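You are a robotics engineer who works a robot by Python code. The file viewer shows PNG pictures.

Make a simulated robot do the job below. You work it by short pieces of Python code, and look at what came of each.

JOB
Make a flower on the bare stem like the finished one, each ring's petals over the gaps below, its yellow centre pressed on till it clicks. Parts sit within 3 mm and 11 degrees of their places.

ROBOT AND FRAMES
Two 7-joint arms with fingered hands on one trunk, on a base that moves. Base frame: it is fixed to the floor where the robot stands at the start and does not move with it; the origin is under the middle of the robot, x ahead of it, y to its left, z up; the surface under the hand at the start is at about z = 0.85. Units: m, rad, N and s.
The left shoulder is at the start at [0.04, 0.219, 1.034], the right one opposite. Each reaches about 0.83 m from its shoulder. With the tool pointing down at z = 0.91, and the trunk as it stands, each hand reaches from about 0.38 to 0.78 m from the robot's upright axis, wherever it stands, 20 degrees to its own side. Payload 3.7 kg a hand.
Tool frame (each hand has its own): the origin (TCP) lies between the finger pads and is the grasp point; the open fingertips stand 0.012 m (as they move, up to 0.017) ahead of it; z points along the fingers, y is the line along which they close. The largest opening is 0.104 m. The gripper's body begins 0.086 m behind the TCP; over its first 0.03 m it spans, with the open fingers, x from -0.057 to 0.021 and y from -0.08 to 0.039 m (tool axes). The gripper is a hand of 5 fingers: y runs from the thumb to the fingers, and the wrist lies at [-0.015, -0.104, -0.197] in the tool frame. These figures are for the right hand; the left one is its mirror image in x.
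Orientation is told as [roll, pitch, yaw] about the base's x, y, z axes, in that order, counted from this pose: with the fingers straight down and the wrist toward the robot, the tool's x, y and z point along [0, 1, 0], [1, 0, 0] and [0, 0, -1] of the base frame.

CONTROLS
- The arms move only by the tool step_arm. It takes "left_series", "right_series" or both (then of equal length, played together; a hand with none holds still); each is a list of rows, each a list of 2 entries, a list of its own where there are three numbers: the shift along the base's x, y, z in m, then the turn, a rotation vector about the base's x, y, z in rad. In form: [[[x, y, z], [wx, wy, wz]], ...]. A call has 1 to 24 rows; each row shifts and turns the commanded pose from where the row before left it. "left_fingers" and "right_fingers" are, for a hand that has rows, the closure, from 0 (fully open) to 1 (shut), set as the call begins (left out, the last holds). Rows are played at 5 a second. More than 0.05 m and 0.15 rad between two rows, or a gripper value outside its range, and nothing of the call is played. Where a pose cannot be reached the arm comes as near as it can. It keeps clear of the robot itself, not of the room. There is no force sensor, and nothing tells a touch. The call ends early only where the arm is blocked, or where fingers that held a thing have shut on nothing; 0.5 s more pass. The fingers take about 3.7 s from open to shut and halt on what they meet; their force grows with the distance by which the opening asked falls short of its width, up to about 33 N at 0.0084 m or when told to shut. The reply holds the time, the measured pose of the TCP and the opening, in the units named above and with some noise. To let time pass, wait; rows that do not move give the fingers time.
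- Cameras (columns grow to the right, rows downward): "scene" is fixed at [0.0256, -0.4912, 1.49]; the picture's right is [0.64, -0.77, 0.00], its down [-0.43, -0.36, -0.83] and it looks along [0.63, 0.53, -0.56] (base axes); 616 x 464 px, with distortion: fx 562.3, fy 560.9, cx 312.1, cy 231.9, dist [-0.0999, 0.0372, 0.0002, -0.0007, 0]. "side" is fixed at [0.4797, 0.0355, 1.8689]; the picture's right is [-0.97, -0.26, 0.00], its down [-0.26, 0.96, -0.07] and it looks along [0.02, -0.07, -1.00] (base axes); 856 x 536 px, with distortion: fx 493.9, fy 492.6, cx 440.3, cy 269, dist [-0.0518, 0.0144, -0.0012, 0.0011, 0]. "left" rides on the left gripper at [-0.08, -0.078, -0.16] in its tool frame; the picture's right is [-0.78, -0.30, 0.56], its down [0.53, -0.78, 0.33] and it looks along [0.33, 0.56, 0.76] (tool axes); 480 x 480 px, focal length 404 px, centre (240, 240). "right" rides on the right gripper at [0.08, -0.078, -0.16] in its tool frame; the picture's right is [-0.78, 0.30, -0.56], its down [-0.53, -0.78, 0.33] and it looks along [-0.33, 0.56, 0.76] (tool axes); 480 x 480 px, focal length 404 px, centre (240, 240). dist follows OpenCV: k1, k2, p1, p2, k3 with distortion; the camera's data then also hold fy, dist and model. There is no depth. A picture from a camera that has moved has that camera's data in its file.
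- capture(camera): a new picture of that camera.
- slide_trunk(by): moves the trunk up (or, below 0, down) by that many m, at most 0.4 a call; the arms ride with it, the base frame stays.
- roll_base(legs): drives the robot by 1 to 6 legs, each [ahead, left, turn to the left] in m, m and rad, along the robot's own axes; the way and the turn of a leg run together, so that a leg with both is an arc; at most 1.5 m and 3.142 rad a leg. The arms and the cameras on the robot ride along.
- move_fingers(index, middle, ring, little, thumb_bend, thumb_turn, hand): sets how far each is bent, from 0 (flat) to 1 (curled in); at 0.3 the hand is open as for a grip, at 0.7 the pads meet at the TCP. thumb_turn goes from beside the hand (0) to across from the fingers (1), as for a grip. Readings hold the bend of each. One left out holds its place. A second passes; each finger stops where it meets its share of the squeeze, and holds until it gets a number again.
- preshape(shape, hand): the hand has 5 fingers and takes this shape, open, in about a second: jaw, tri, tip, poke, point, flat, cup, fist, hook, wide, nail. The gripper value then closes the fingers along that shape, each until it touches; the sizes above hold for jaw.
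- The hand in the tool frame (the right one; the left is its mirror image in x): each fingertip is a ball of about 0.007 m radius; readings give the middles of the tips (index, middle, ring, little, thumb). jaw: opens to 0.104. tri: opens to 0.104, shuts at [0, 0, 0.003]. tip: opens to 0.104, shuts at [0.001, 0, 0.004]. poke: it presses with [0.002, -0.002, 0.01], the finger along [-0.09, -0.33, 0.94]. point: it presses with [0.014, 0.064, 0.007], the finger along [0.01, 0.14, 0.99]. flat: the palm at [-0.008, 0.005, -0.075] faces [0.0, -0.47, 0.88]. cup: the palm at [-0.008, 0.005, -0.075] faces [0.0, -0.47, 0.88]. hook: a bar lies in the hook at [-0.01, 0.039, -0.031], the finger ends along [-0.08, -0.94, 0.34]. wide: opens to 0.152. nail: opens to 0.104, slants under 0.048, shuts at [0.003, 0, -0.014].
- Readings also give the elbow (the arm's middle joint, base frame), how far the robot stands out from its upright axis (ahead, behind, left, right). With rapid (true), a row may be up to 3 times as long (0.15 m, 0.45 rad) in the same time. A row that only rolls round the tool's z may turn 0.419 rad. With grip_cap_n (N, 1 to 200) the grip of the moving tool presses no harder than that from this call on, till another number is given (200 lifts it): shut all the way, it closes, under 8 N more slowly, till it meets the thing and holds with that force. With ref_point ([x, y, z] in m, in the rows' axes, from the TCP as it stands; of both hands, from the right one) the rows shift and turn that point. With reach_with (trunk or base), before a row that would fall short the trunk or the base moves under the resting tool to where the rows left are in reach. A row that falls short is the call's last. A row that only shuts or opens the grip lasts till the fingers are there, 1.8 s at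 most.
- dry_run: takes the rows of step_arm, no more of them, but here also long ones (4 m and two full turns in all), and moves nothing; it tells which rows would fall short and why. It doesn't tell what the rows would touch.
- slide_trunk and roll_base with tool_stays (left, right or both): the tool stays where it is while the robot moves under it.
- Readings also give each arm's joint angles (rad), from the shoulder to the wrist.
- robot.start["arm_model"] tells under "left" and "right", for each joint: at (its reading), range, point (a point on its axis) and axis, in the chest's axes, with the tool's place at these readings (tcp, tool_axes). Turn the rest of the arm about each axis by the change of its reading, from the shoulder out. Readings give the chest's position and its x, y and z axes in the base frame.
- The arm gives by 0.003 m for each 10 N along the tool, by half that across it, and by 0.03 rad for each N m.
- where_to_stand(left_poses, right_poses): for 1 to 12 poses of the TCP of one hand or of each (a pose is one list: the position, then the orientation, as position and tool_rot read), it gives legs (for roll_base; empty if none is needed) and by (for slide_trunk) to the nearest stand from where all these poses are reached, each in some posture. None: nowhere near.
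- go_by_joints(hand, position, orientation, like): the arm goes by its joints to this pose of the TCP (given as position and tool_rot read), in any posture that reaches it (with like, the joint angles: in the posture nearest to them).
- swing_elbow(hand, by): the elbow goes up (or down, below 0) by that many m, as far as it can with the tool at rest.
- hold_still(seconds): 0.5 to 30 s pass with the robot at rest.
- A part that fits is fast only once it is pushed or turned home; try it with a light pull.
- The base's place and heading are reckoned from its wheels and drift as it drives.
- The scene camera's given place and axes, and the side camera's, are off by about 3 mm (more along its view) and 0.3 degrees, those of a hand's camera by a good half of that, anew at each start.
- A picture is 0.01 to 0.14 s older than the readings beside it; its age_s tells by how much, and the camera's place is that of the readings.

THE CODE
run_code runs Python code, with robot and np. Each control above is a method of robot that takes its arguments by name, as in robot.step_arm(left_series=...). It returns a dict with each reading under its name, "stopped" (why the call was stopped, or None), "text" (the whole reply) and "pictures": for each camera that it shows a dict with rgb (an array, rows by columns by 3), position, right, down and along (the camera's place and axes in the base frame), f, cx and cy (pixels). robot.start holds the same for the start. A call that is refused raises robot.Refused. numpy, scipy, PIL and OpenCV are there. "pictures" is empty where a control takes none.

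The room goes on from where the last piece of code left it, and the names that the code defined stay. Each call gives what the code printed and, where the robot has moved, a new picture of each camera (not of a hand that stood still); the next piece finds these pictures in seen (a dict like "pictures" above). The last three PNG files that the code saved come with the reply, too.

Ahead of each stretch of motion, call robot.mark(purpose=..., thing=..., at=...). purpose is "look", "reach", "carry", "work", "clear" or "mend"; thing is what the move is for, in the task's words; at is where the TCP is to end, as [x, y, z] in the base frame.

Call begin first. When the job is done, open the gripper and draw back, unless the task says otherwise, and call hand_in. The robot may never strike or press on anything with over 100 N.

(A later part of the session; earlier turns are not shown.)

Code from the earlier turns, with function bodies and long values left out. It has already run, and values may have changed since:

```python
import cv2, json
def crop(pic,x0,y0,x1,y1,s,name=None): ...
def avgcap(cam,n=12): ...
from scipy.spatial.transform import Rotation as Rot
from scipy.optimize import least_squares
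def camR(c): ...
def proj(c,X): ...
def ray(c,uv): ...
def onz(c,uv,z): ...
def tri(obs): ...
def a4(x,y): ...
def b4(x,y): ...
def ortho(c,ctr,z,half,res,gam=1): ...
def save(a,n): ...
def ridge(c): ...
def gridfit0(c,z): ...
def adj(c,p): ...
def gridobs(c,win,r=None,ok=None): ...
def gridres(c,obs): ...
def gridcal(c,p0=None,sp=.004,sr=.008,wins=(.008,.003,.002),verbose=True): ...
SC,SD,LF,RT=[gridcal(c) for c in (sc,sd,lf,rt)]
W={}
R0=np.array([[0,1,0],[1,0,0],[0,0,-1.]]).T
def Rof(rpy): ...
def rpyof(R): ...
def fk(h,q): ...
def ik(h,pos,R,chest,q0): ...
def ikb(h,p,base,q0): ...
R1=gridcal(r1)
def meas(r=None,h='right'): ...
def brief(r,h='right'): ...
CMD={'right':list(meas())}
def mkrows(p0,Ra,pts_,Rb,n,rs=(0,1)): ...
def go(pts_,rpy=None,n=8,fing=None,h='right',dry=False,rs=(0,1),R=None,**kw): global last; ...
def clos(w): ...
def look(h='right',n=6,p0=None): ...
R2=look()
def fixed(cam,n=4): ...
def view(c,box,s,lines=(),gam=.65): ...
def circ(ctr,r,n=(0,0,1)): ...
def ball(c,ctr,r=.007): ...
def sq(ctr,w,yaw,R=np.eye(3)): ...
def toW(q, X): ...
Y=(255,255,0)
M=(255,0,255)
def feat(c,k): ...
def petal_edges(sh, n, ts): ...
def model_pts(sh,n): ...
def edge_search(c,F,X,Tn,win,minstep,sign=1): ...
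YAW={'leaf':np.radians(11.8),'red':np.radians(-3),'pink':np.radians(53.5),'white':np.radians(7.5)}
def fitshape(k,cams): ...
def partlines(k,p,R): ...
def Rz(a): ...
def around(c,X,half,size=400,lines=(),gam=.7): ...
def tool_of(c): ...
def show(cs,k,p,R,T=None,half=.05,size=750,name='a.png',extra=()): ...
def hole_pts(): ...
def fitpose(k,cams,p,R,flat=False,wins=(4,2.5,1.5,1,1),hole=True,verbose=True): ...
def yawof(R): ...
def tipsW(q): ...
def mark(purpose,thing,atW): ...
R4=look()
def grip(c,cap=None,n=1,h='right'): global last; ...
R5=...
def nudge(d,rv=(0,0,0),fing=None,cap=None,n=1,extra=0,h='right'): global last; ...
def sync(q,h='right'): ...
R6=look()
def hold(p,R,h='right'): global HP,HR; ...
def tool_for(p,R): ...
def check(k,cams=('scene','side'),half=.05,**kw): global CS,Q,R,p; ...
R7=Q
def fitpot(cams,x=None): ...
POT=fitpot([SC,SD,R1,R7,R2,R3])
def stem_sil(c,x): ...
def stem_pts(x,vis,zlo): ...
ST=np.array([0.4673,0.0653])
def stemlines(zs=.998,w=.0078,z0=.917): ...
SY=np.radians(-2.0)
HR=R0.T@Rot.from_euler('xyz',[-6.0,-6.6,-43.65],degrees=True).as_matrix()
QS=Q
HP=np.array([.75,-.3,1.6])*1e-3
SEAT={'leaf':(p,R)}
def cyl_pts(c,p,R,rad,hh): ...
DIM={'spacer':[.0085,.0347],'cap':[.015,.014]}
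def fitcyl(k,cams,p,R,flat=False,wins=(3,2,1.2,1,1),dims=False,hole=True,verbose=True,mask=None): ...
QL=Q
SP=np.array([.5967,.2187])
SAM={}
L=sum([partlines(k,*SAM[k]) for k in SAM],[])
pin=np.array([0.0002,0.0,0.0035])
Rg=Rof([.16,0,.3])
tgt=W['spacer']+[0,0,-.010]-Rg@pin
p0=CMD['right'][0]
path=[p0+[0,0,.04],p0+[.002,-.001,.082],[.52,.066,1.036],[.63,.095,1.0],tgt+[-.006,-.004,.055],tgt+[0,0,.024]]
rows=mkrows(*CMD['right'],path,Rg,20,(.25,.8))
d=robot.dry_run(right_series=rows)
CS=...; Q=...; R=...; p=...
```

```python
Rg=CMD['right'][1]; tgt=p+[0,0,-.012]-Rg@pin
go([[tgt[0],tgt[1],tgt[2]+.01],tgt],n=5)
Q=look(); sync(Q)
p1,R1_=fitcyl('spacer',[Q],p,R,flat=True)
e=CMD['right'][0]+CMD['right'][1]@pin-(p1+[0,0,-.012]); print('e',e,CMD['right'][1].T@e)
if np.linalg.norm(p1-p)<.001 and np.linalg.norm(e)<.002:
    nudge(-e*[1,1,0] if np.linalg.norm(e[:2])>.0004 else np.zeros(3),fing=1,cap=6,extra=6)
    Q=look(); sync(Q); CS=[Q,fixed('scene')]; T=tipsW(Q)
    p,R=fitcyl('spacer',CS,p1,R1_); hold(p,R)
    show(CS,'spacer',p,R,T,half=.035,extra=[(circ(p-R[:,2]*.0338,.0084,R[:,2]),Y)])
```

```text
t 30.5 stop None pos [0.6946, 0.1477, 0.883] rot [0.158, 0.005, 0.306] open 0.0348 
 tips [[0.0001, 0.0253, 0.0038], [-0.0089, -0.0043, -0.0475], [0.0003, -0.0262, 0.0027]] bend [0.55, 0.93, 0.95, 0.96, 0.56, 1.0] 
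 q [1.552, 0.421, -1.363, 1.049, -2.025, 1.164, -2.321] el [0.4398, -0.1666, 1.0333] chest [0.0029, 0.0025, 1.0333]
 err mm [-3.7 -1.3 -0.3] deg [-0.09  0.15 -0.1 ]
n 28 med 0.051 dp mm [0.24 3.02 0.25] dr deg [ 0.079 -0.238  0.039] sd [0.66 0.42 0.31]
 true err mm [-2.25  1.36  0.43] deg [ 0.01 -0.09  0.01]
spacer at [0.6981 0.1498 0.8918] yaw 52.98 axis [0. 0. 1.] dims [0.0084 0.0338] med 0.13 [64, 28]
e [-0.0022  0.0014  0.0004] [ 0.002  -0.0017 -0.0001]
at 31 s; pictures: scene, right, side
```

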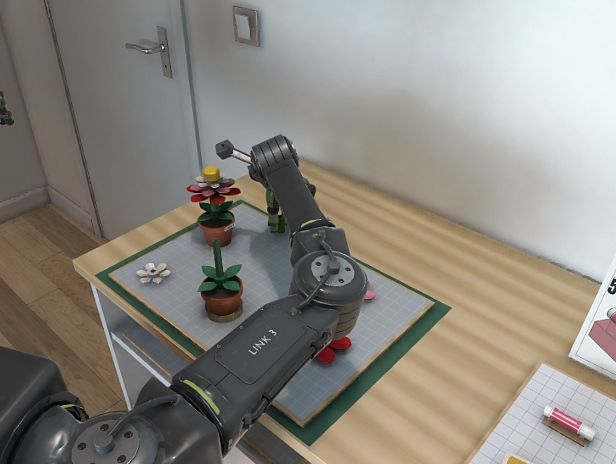

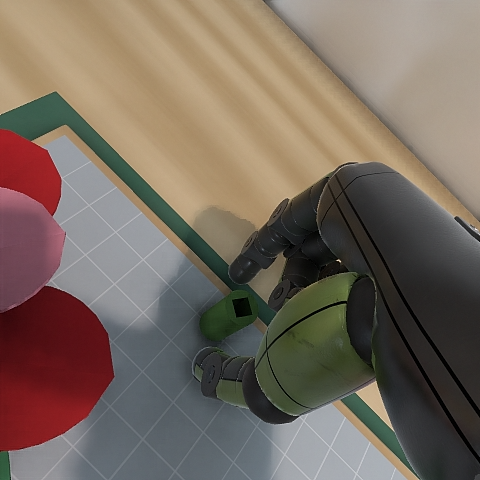

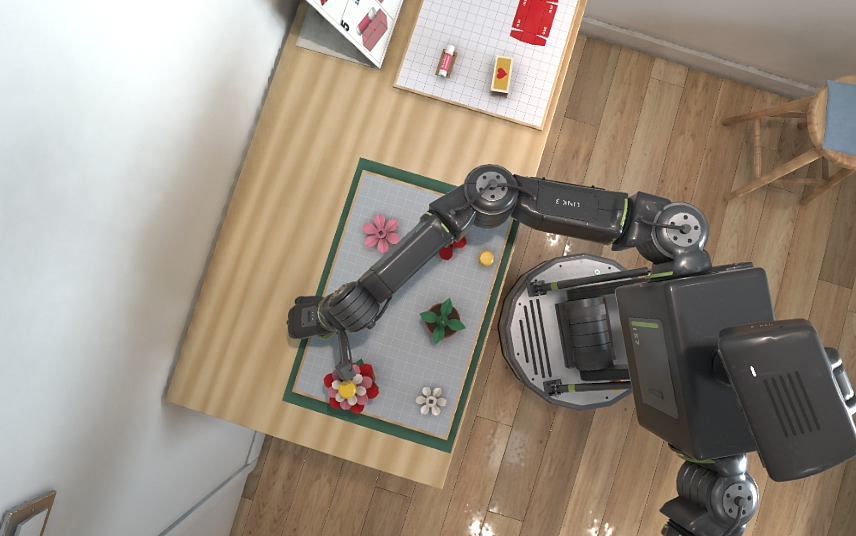

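```python
nudge(-e*[1,1,0],fing=clos(.025),n=2)
Q=look(); sync(Q)
p1,R1_=fitcyl('spacer',[Q],p,R,flat=True)
e=CMD['right'][0]+CMD['right'][1]@pin-(p1+[0,0,-.012]); print('e',e,CMD['right'][1].T@e)
if np.linalg.norm(p1-p)<.001 and np.linalg.norm(e[:2])<.001:
    nudge(np.zeros(3),fing=1,cap=6,extra=2)
    Q=look(); sync(Q); CS=[Q,fixed('scene')]; T=tipsW(Q)
    p,R=fitcyl('spacer',CS,p1,R1_); hold(p,R)
    show(CS,'spacer',p,R,T,half=.035,extra=[(circ(p-R[:,2]*.0338,.0084,R[:,2]),Y)])
```

```text
t 31.4 stop None pos [0.697, 0.1461, 0.8822] rot [0.158, 0.005, 0.306] open 0.0267 
 tips [[0.0006, 0.0157, 0.0031], [-0.0094, -0.0028, -0.0478], [-0.0006, -0.019, 0.0021]] bend [0.63, 0.93, 0.95, 0.96, 0.59, 1.0] 
 q [1.552, 0.421, -1.361, 1.044, -2.021, 1.161, -2.328] el [0.4398, -0.1666, 1.0333] chest [0.0029, 0.0024, 1.0333]
n 35 med 0.05 dp mm [ 0.55  3.42 -0.14] dr deg [ 0.09  -0.135  0.057] sd [0.61 0.43 0.29]
 true err mm [-0.5  -0.26 -0.34] deg [-0.01  0.03  0.  ]
spacer at [0.6981 0.1498 0.8918] yaw 52.91 axis [0. 0. 1.] dims [0.0084 0.0338] med 0.07 [49, 28]
e [-0.0005 -0.0003  0.0001] [-0.0001 -0.0006 -0.0001]
t 32.9 stop None pos [0.697, 0.1461, 0.8822] rot [0.158, 0.005, 0.306] open 0.0176 
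 tips [[0.0008, 0.0117, 0.0033], [-0.0083, -0.0039, -0.0585], [0.0003, -0.0147, 0.0025]] bend [0.66, 1.0, 1.0, 1.0, 0.63, 1.0] 
 q [1.552, 0.422, -1.361, 1.044, -2.021, 1.162, -2.328] el [0.4398, -0.1666, 1.0333] chest [0.0029, 0.0024, 1.0333]
n 37 med 0.055 dp mm [ 0.55  3.4  -0.13] dr deg [ 0.094 -0.133  0.052] sd [0.61 0.43 0.29]
 true err mm [-0.01 -0.07  0.01] deg [-0.    0.   -0.02]
spacer at [0.6977 0.1501 0.8929] yaw 61.11 axis [0.0294 0.0117 0.9995] dims [0.0084 0.0338] med 0.08 [51, 28, 20]
 in hand [ 2.81  0.32 -9.16] [-5.52  7.57 42.98]
at 33 s; pictures: scene, right, side, a.png
```

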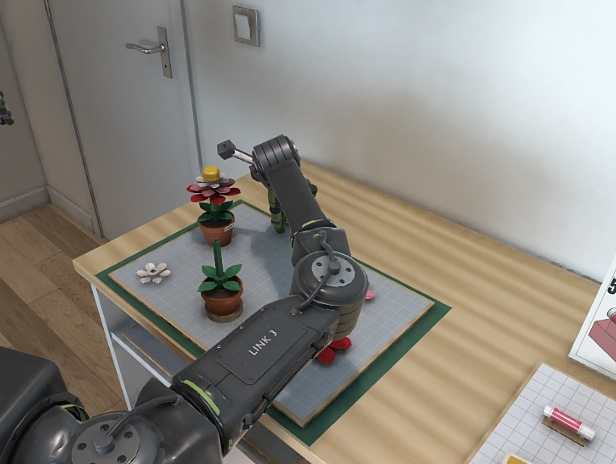

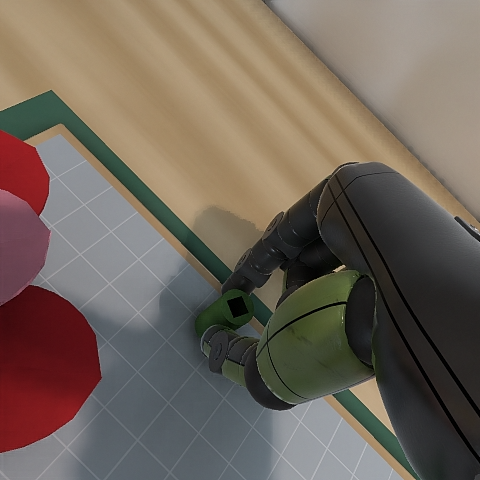

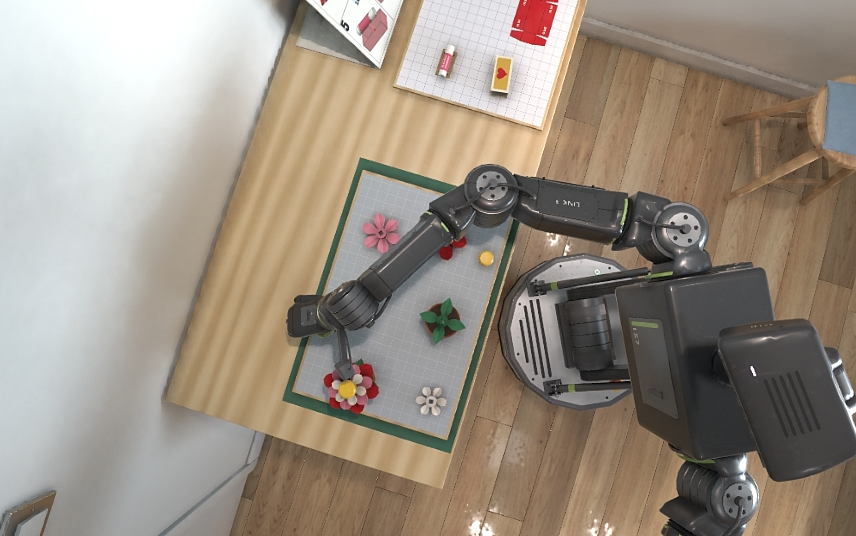

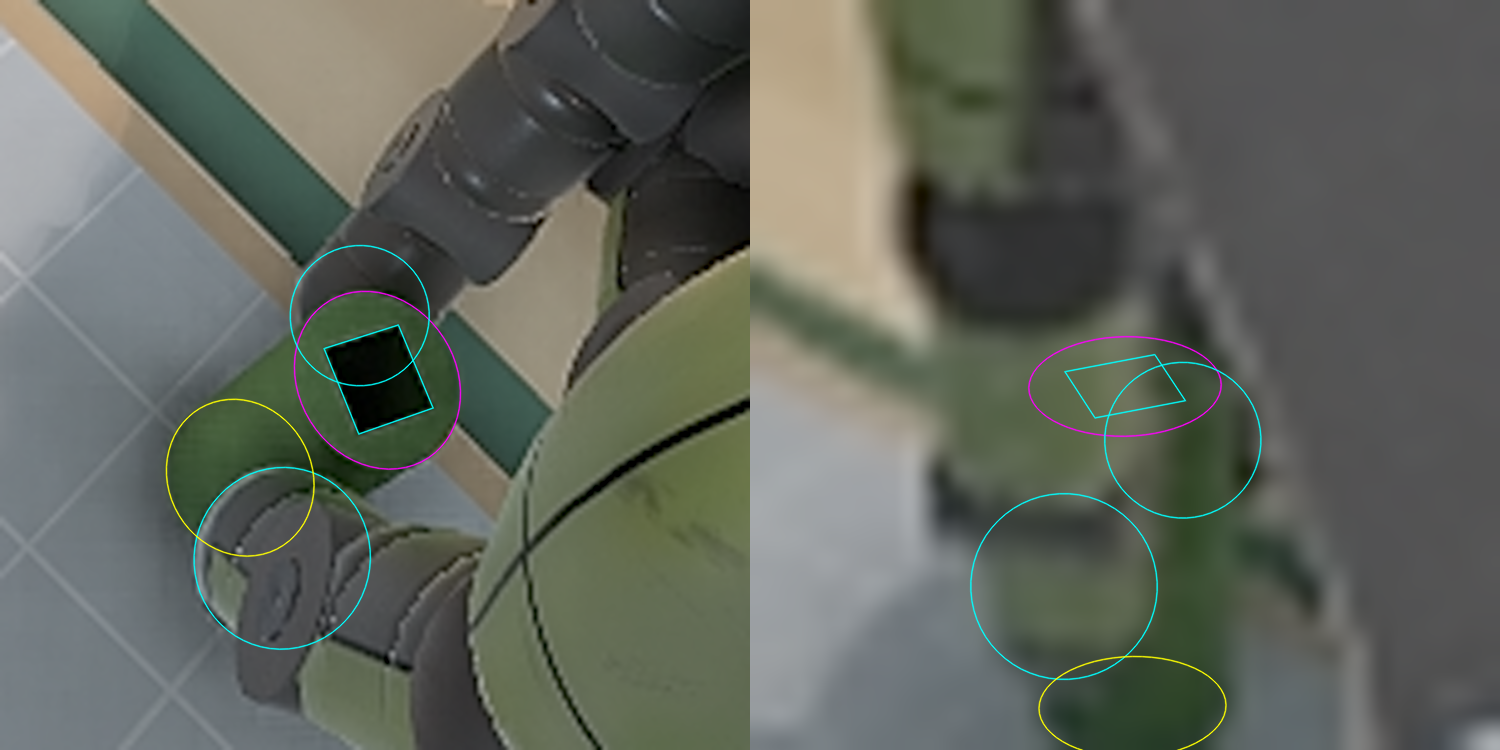

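```python
tp,tR=tool_for([*ST,1.054],Rz(SY+np.pi/2)); p0=CMD['right'][0]
path=[p0+[-.005,-.004,.04],[.635,.10,1.01],[.53,.07,1.058],tp]
mark('carry','green spacer',[*ST,.958])
go(path,R=tR,n=16,rs=(.2,.9))
def checkc(k,cams=('scene',),half=.04,hole=True):
    global Q,CS,p,R
    Q=look(); sync(Q); CS=[Q]+[fixed(c) for c in cams]
    p,R=fitcyl(k,CS,CMD['right'][0]+CMD['right'][1]@HP,CMD['right'][1]@HR,hole=hole); hold(p,R)
    b=p-R[:,2]*DIM[k][1]; print(' bottom - stem mm',((b[:2]-ST)*1e3).round(2),'z bottom',b[2].round(4),'yaw diff',np.degrees(yawof(R)-SY).round(2))
    show(CS,k,p,R,half=half,extra=stemlines()+[(circ(b,DIM[k][0],R[:,2]),Y)])
    save(np.hstack([around(c,b,.03,750,[],.55) for c in CS]),'b.png')
checkc('spacer',half=.05)
```

```text
t 36.6 stop None pos [0.4668, 0.0591, 1.0452] rot [0.16, -0.031, 0.769] open 0.0156 
 tips [[0.0008, 0.0117, 0.0033], [-0.0087, -0.0016, -0.0588], [0.0003, -0.0147, 0.0025]] bend [0.66, 1.0, 1.0, 1.0, 0.64, 1.0] 
 q [1.784, 0.853, -1.127, 1.934, -1.588, 1.492, -2.325] el [0.4103, -0.3076, 1.0871] chest [0.0019, 0.0014, 1.0342]
 err mm [-1.4 -5.3  0.7] deg [-0.   -0.05 -0.45]
n 202 med 0.029 dp mm [0.88 2.29 0.77] dr deg [-0.017 -0.055  0.003] sd [0.16 0.17 0.12]
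 true err mm [-0.28 -2.76  1.43] deg [-0.07 -0.04 -0.3 ]
spacer at [0.4669 0.0623 1.0552] yaw 88.79 axis [-0.0185 -0.0078  0.9998] dims [0.0084 0.0338] med 0.1 [57, 28, 48]
 in hand [ 2.67  0.1  -8.93] [-6.38  7.14 44.14]
 bottom - stem mm [ 0.27 -2.69] z bottom 1.0213 yaw diff 90.79
at 37 s; pictures: scene, right, side, a.png, b.png
```

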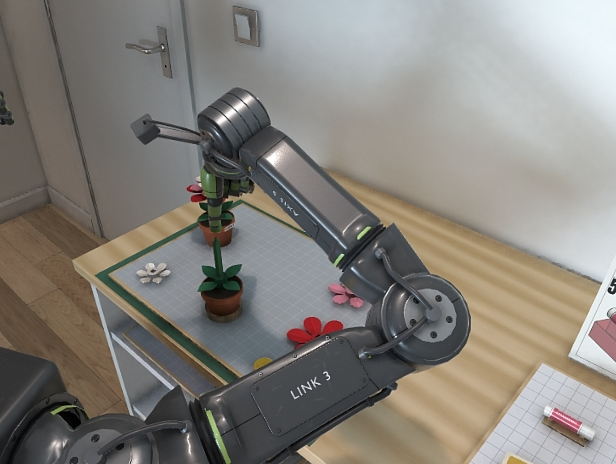

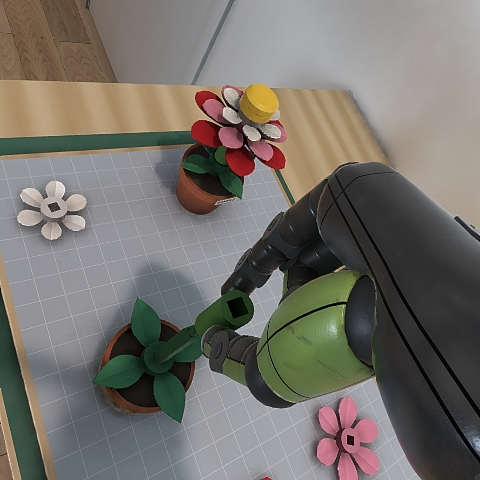

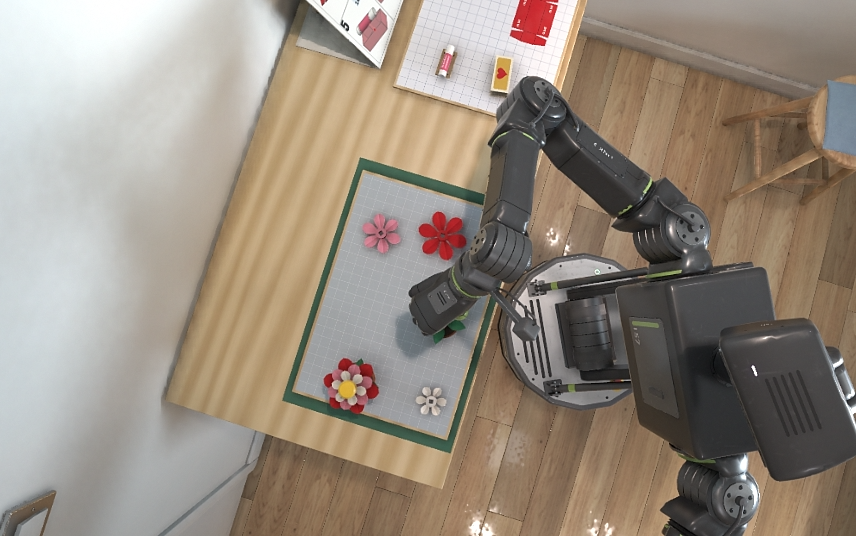

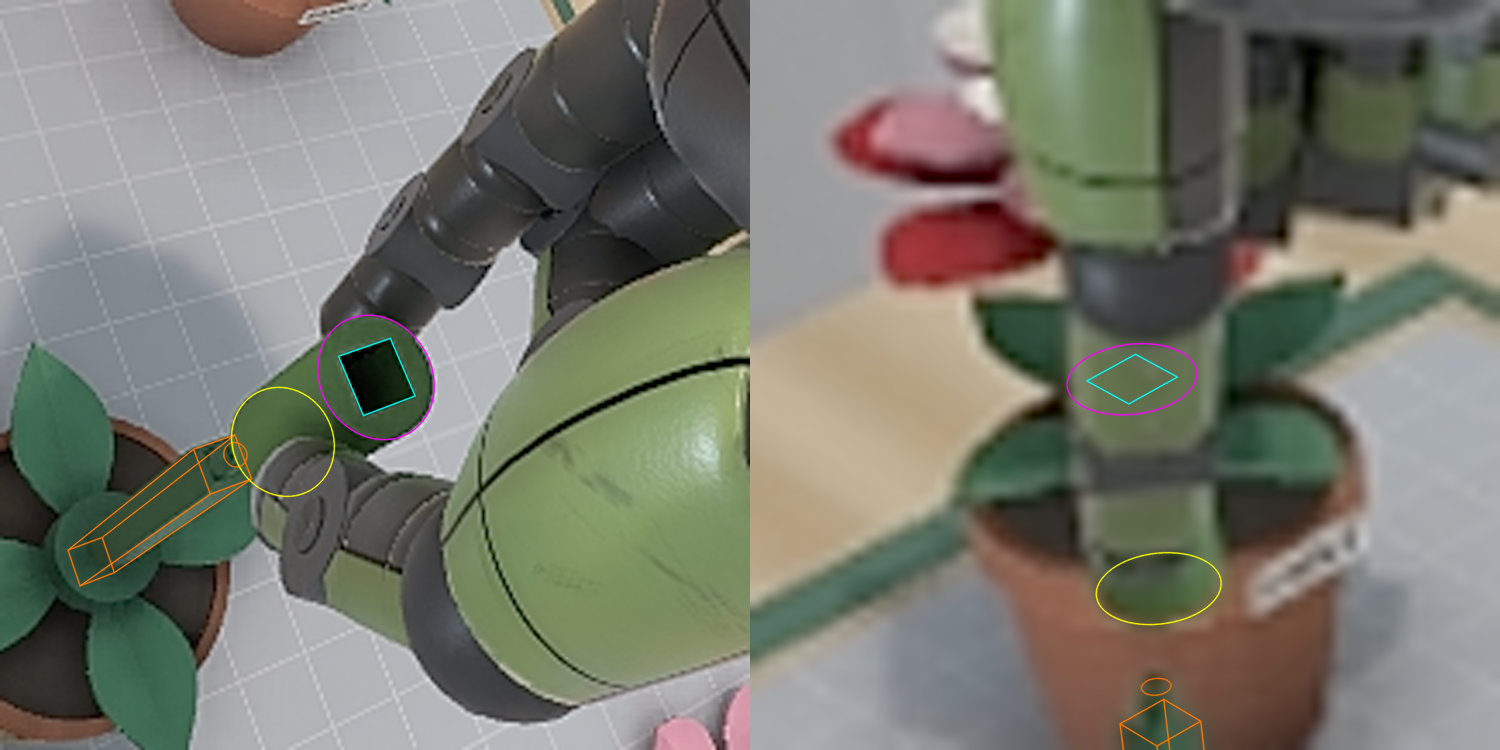

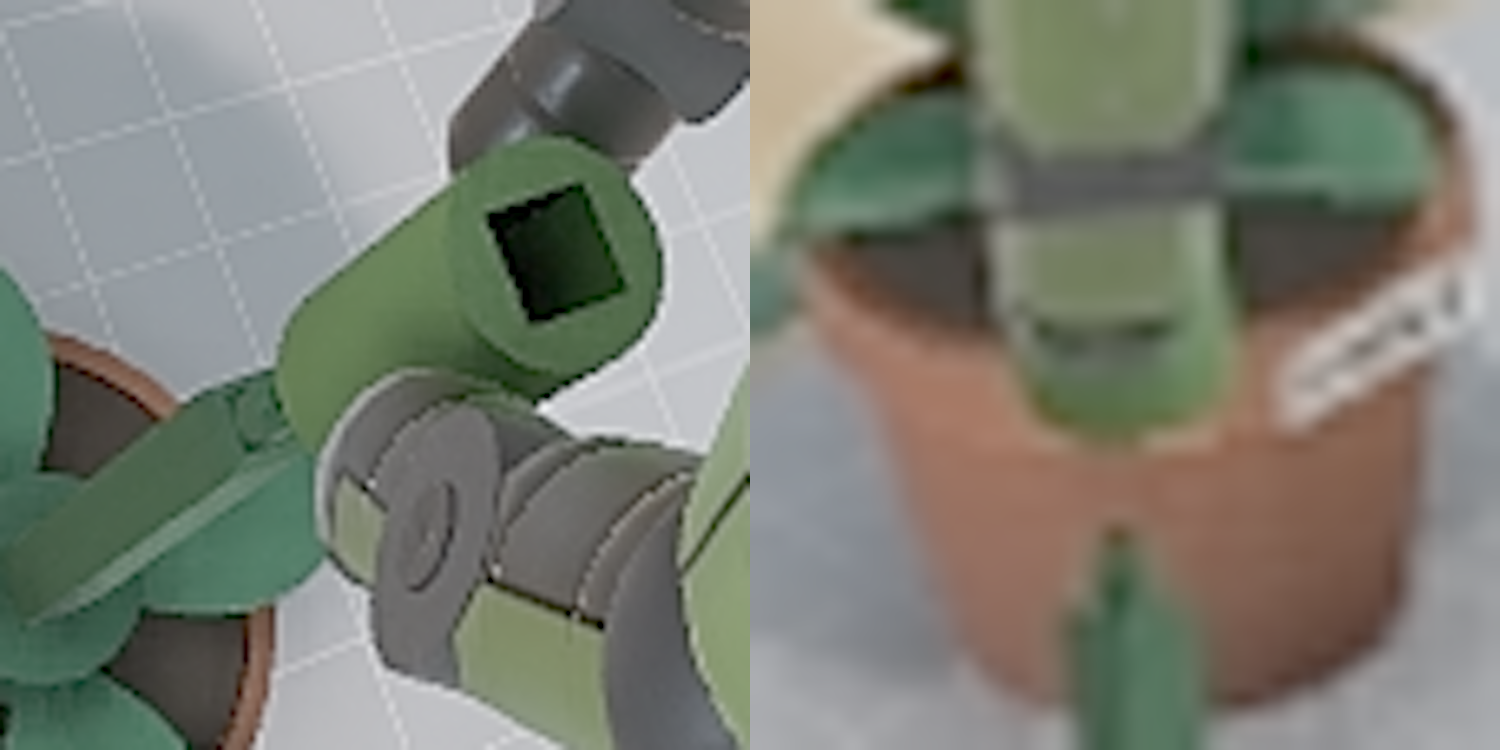

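```python
tp,tR=tool_for([*ST,1.0065+.0338],Rz(SY+np.pi/2)); p0=CMD['right'][0]
go([[tp[0],tp[1],p0[2]-.007],tp],R=tR,n=4,rs=(0,.6))
checkc('spacer')
```

```text
t 37.6 stop None pos [0.4684, 0.0631, 1.0311] rot [0.165, -0.014, 0.76] open 0.0156 
 tips [[0.0008, 0.0117, 0.0033], [-0.0087, -0.0016, -0.0588], [0.0003, -0.0147, 0.0025]] bend [0.66, 1.0, 1.0, 1.0, 0.64, 1.0] 
 q [1.756, 0.852, -1.143, 1.943, -1.607, 1.477, -2.311] el [0.414, -0.3042, 1.0835] chest [0.002, 0.0013, 1.0342]
 err mm [ 0.3 -1.4  0. ] deg [ 0.05 -0.17  0.13]
n 191 med 0.033 dp mm [1.67 2.   0.55] dr deg [-0.071  0.102 -0.037] sd [0.17 0.19 0.11]
 true err mm [ 1.99  0.35 -0.09] deg [ 0.12 -0.08  0.3 ]
spacer at [0.4693 0.0657 1.0402] yaw 88.49 axis [ 0.0033 -0.0007  1.    ] dims [0.0084 0.0338] med 0.1 [59, 28, 50]
 in hand [ 2.67  0.15 -8.88] [-6.09  7.24 44.32]
 bottom - stem mm [1.89 0.38] z bottom 1.0063 yaw diff 90.49
at 38 s; pictures: scene, right, side, a.png, b.png
```

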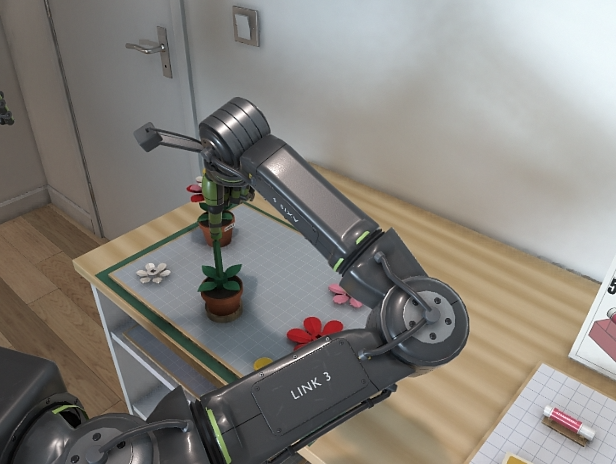

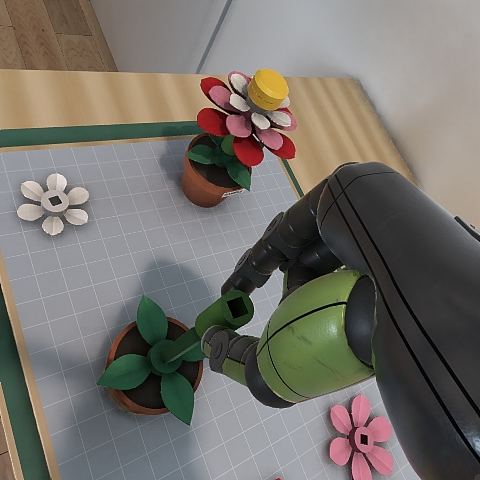

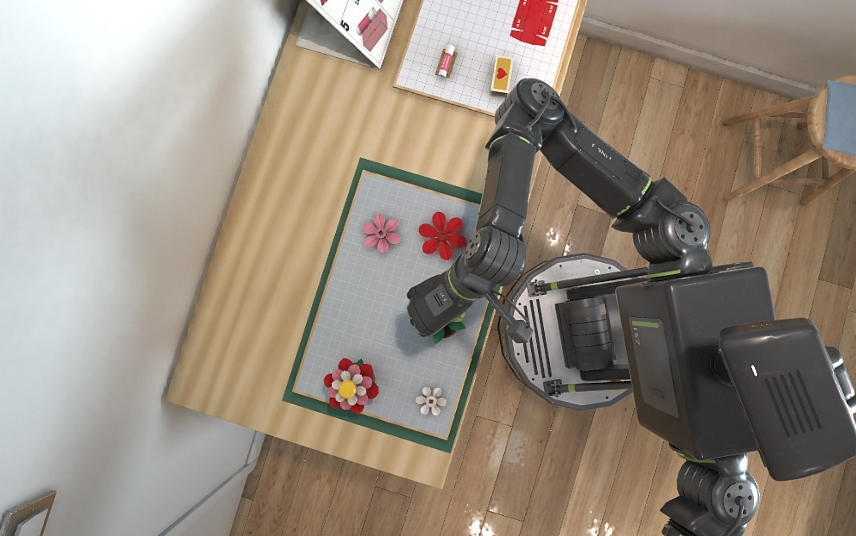

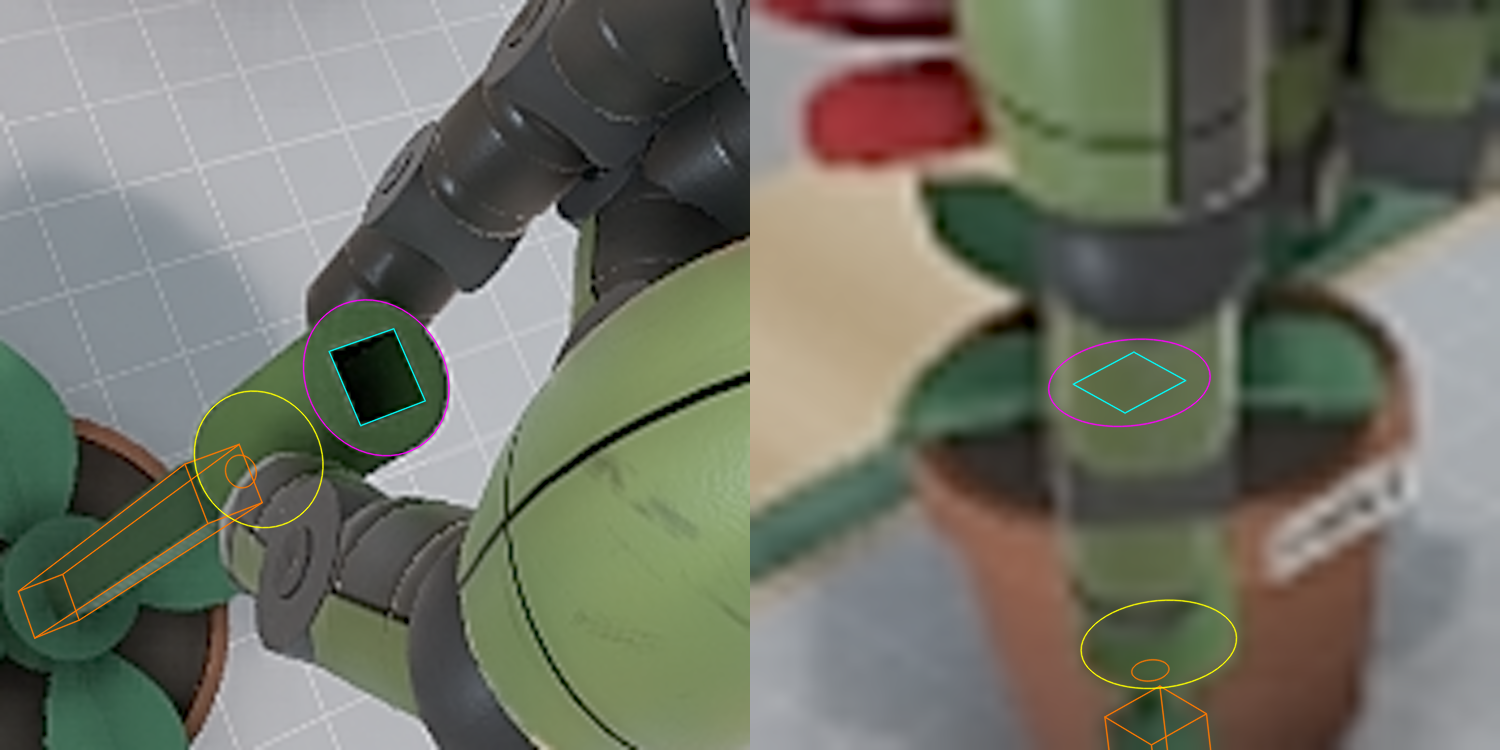

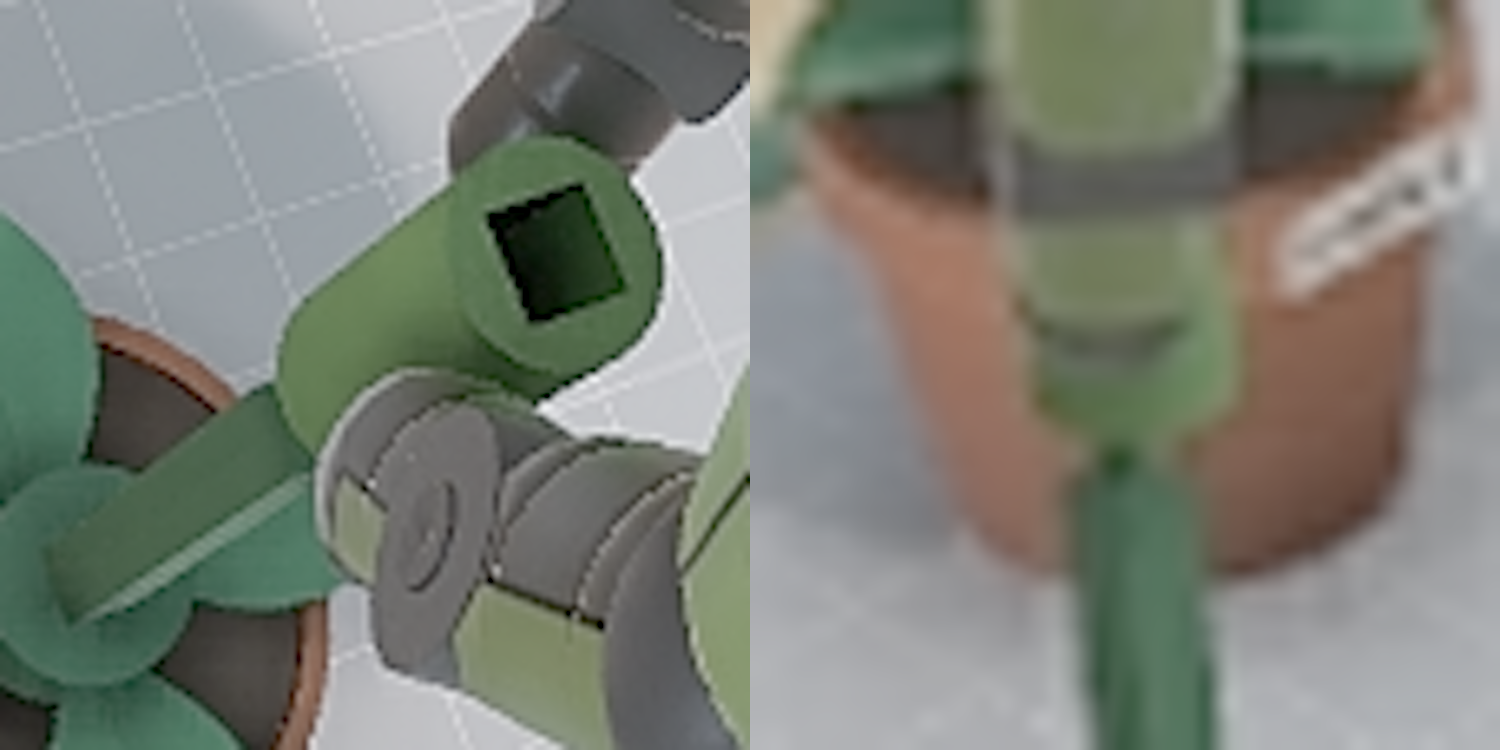

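```python
tp,tR=tool_for([*ST,1.0005+.0338],Rz(SY+np.pi/2)); p0=CMD['right'][0]
tp=np.array([*ST,1.0005])-(CMD['right'][1]@(HP-HR[:,2]*.0338))
go([[tp[0],tp[1],p0[2]-.002],tp],n=4)
checkc('spacer')
b=p-R[:,2]*.0338
if np.abs(b[:2]-ST).max()<.0012:
    p0=CMD['right'][0]; d=np.r_[ST-b[:2],0]
    go([p0+d+[0,0,-.0015],p0+d+[0,0,-.009]],n=4)
    checkc('spacer')
```

```text
t 38.7 stop None pos [0.4682, 0.0645, 1.0232] rot [0.166, -0.012, 0.762] open 0.0156 
 tips [[0.0008, 0.0117, 0.0033], [-0.0087, -0.0016, -0.0588], [0.0003, -0.0147, 0.0025]] bend [0.66, 1.0, 1.0, 1.0, 0.64, 1.0] 
 q [1.742, 0.855, -1.148, 1.958, -1.62, 1.466, -2.3] el [0.414, -0.3054, 1.0806] chest [0.002, 0.0014, 1.0342]
 err mm [ 0.   0.1 -1.9] deg [-0.11  0.03 -0.05]
n 187 med 0.028 dp mm [2.5  1.67 0.26] dr deg [-0.066  0.045  0.031] sd [0.16 0.19 0.11]
 true err mm [ 0.58  1.54 -0.86] deg [-0.03  0.01 -0.03]
spacer at [0.4687 0.067  1.0323] yaw 88.65 axis [0.0114 0.0001 0.9999] dims [0.0084 0.0338] med 0.17 [60, 28, 64]
 in hand [ 2.12  0.74 -7.8 ] [-5.62  7.29 44.5 ]
 bottom - stem mm [1.   1.67] z bottom 0.9984 yaw diff 90.65
at 39 s; pictures: scene, right, side, a.png, b.png
```

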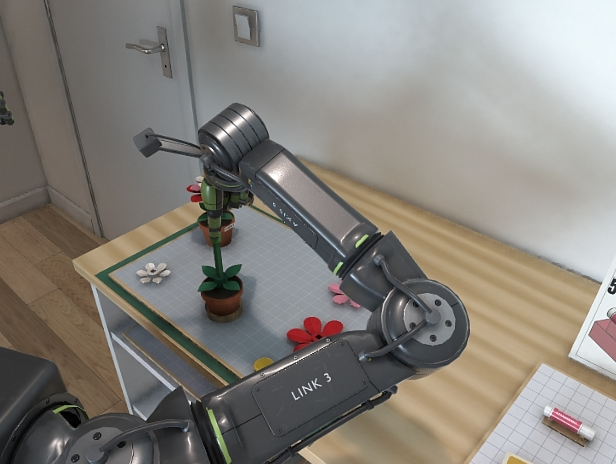

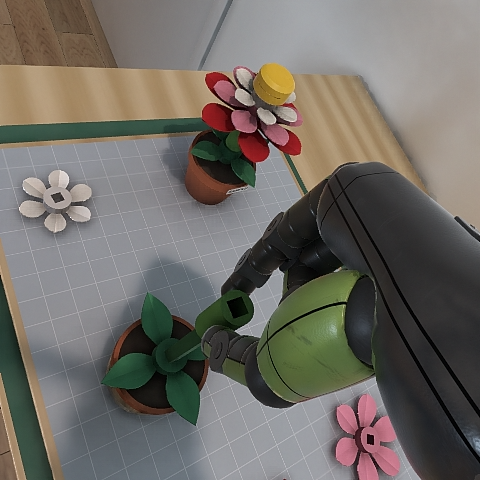

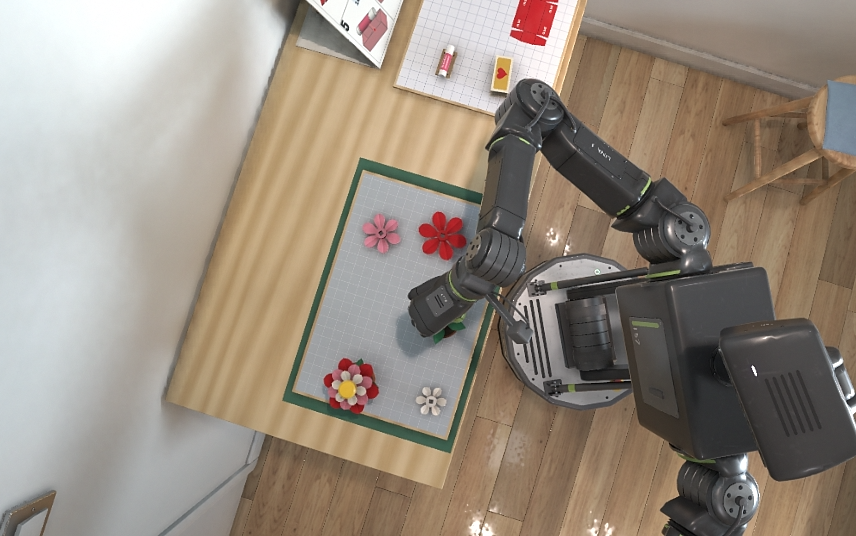

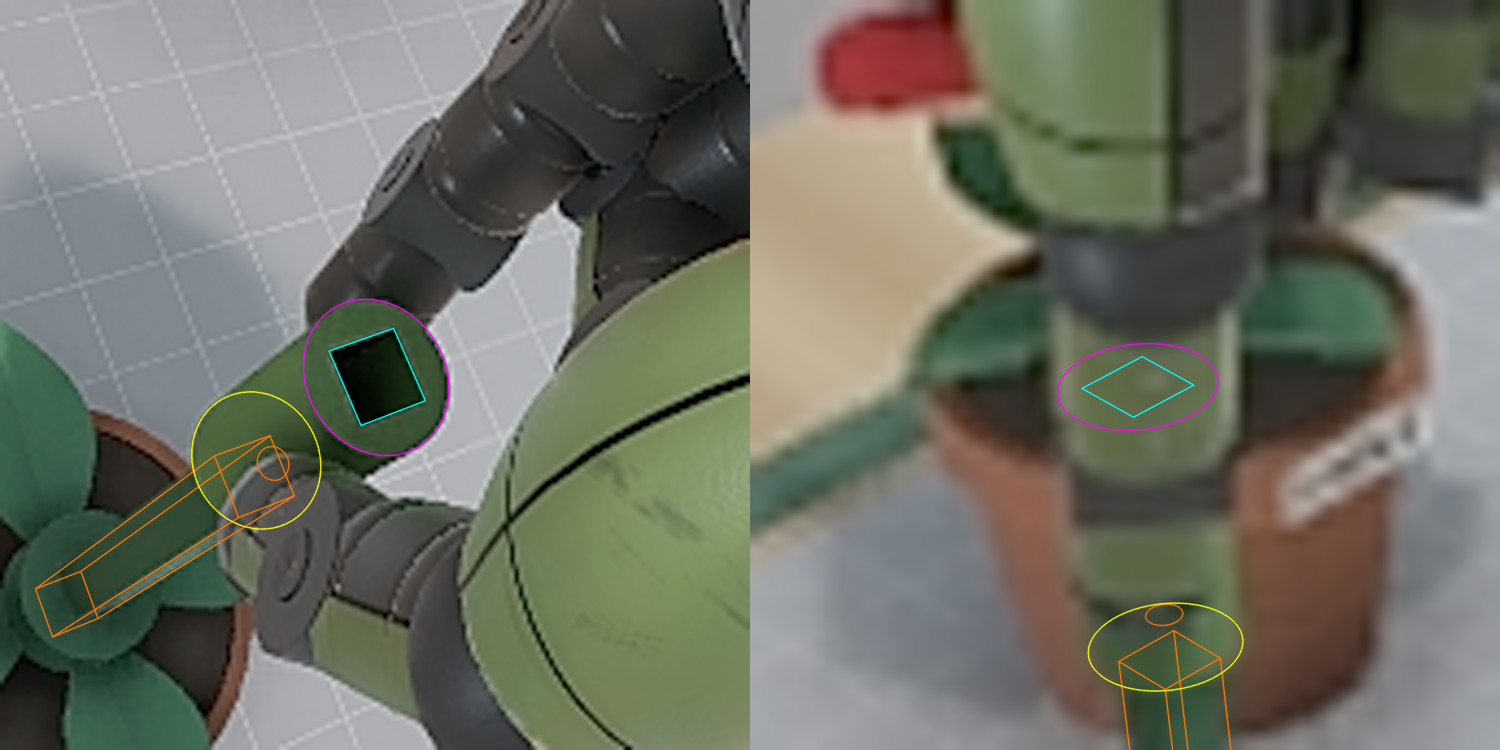

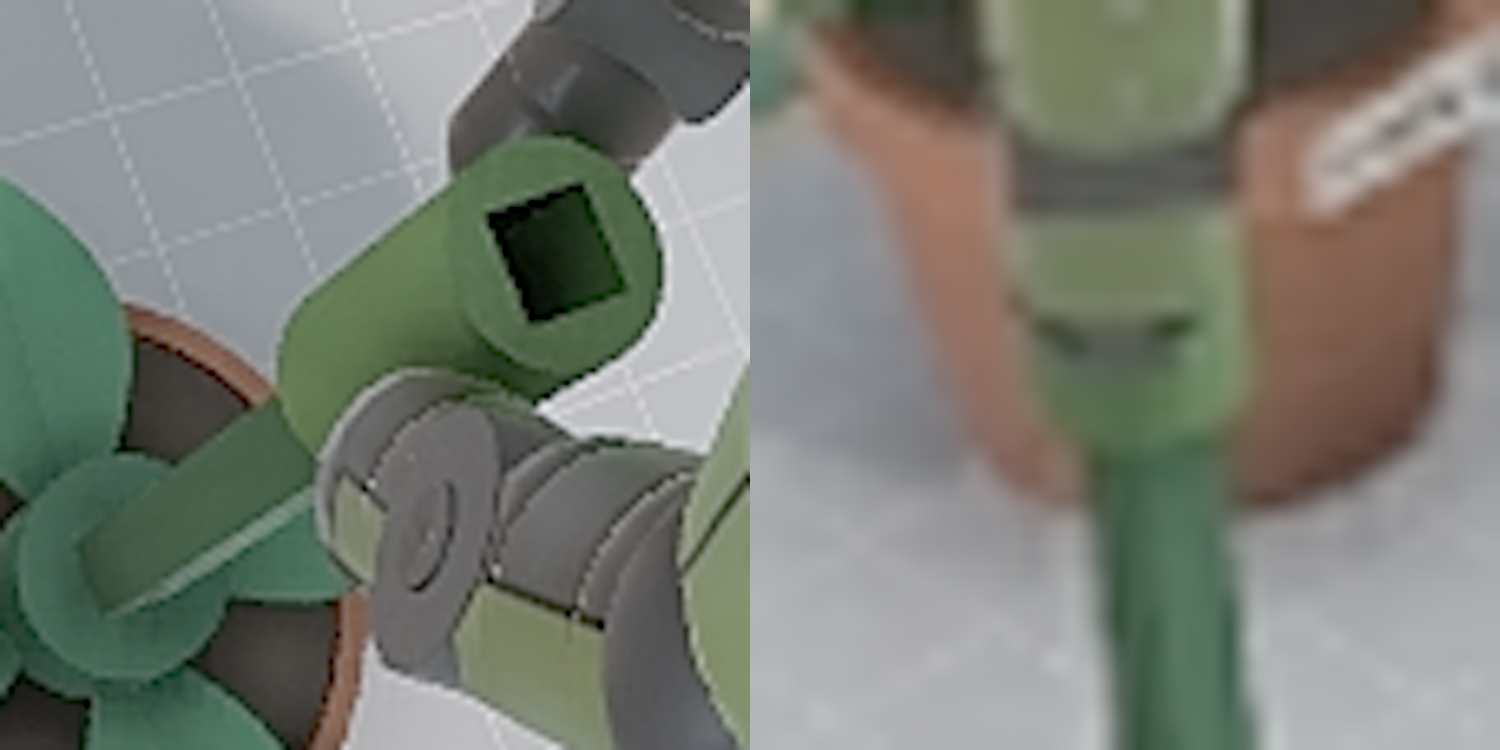

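```python
HP=np.array([2.67,.13,-8.9])*1e-3; HR=R0.T@Rot.from_euler('xyz',[-6.2,7.2,44.3],degrees=True).as_matrix(); Q0=Q
def bottom(hh): return CMD['right'][0]+CMD['right'][1]@(HP-HR[:,2]*hh)
def relook():
    global Q
    Q=look(); sync(Q)
b=bottom(.0338); nudge(np.r_[ST-b[:2],0]); relook(); b=bottom(.0338); print((b[:2]-ST)*1e3,b[2])
if np.abs(b[:2]-ST).max()<.0008:
    p0=CMD['right'][0]; d=np.r_[ST-b[:2],0]
    go([p0+d+[0,0,-.0015],p0+d+[0,0,-.007]],n=4); relook(); b=bottom(.0338); print((b[:2]-ST)*1e3,b[2])
def diffshow(Q0,b,name='b.png'):
    global CS
    CS=[Q,fixed('scene')]
    save(np.hstack([around(c,b,.03,520,[],.55) for c in CS]+[cv2.resize(np.abs(Q['rgb']-Q0['rgb'])[240:390,150:300]*4,(520,520))]),name)
diffshow(Q0,b)
```

```text
t 39.2 stop None pos [0.4665, 0.0625, 1.0233] rot [0.166, -0.014, 0.763] open 0.0156 
 tips [[0.0008, 0.0117, 0.0033], [-0.0087, -0.0016, -0.0588], [0.0003, -0.0147, 0.0025]] bend [0.66, 1.0, 1.0, 1.0, 0.64, 1.0] 
 q [1.742, 0.862, -1.145, 1.965, -1.616, 1.466, -2.3] el [0.4145, -0.3093, 1.0803] chest [0.0019, 0.0013, 1.0342]
n 190 med 0.029 dp mm [0.92 2.46 1.99] dr deg [-0.067  0.118  0.071] sd [0.16 0.18 0.11]
 true err mm [-0.13 -0.18 -0.08] deg [ 0.04 -0.05  0.05]
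[-0.1058 -0.1695] 0.9995791569422738
t 40.3 stop None pos [0.4672, 0.062, 1.0171] rot [0.166, -0.014, 0.76] open 0.016 
 tips [[0.0008, 0.0117, 0.0033], [-0.0087, -0.0016, -0.0588], [0.0007, -0.0149, 0.002]] bend [0.66, 1.0, 1.0, 1.0, 0.64, 1.0] 
 q [1.728, 0.867, -1.15, 1.976, -1.628, 1.456, -2.297] el [0.4141, -0.3091, 1.0757] chest [0.002, 0.0014, 1.0342]
 err mm [-0.9 -2.4 -0.1] deg [-0.04 -0.02 -0.19]
n 191 med 0.025 dp mm [1.07 2.71 0.13] dr deg [-0.005  0.017 -0.031] sd [0.15 0.17 0.1 ]
 true err mm [ 0.31 -0.09  0.71] deg [-0.02  0.02 -0.06]
[ 0.3024 -0.0986] 0.9932848404380846
at 40 s; pictures: scene, right, side, b.png
```

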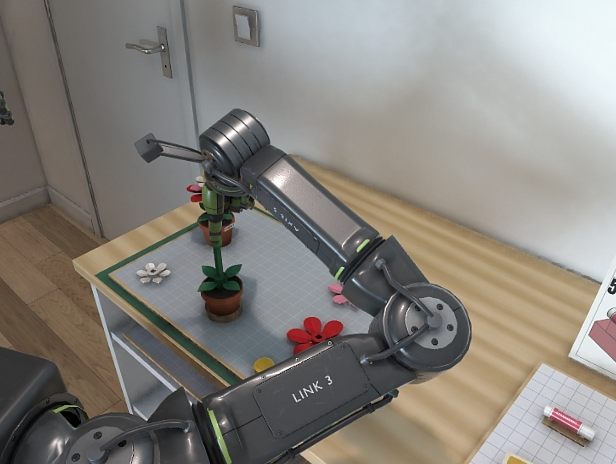

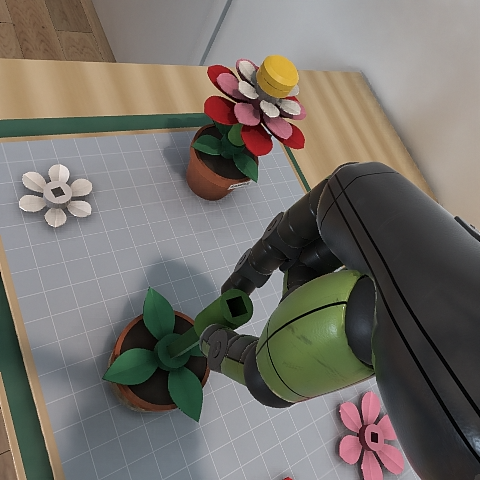

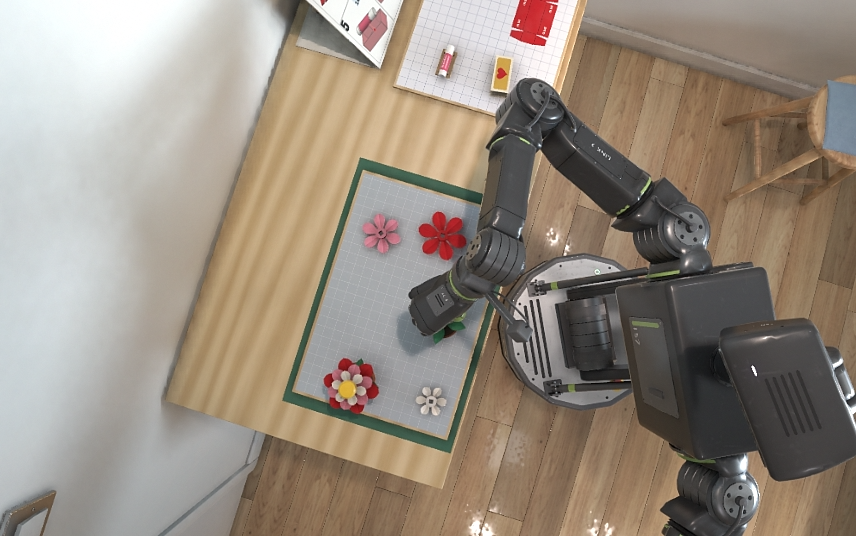

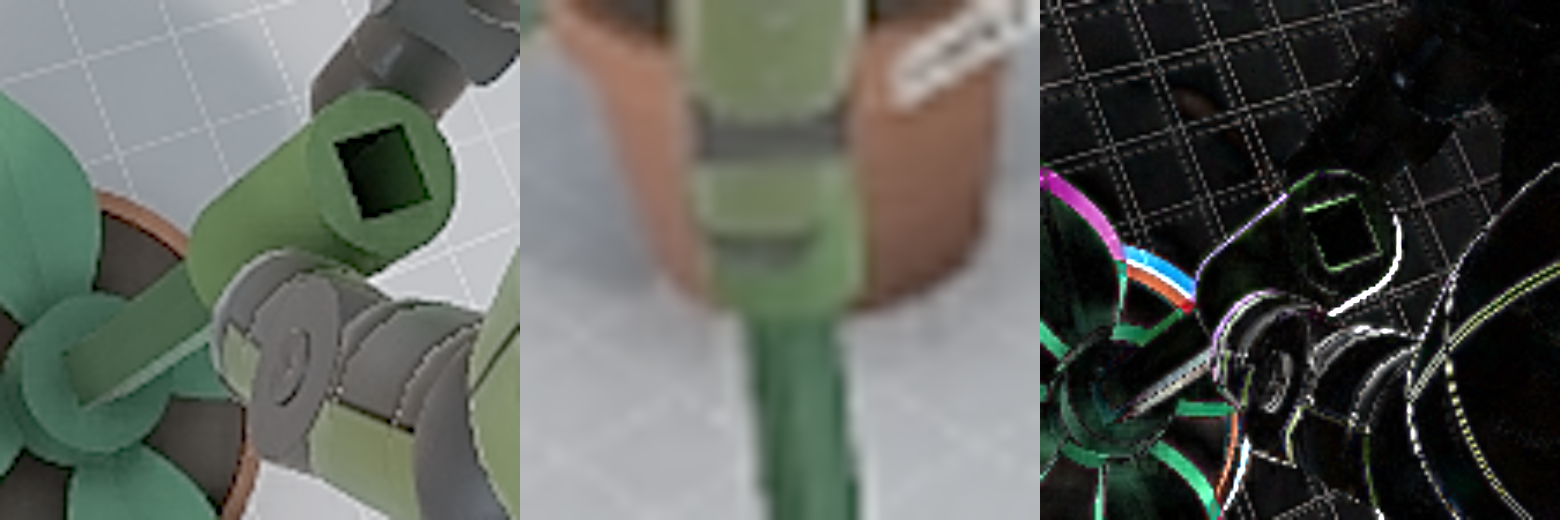

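```python
for q in (Q0,Q):
    tp_,tR_=tool_of(q); p,R=fitcyl('spacer',[q],tp_+tR_@HP,tR_@HR); print((tR_.T@(p-tp_)*1e3).round(2),(p-R[:,2]*.0338))
fitpot([Q,CS[1]],POT); fitpot([Q0,SC],POT)
fitpose('leaf',[Q,CS[1]],*SEAT['leaf'],hole=False);fitpose('leaf',[Q0,CS[1]],*SEAT['leaf'],hole=False)
```

```text
spacer at [0.4688 0.067  1.0321] yaw 88.66 axis [ 0.0103 -0.      0.9999] dims [0.0084 0.0338] med 0.1 [60, 28]
[ 2.04  0.83 -7.6 ] [0.4684 0.067  0.9983]
spacer at [0.468  0.0658 1.0262] yaw 86.05 axis [0.0188 0.0047 0.9998] dims [0.0084 0.0338] med 0.09 [59, 28]
[ 2.69  0.85 -7.96] [0.4674 0.0656 0.9924]
pot [0.4669 0.0655 0.911  0.0337] [26, 27] 0.07351182501962367
pot [0.467  0.0655 0.9113 0.0337] [35, 57] 0.14416662017715187
leaf at [0.4674 0.0656 0.9316] rpy deg [ 0.49 -0.06 -2.18] axis [-0.001  -0.0086  1.    ] med 0.27 [222, 264]
leaf at [0.4673 0.0655 0.9317] rpy deg [ 0.49 -0.14 -2.24] axis [-0.0025 -0.0085  1.    ] med 0.23 [227, 264]
at 40 s; pictures: none, as the robot has not moved
```

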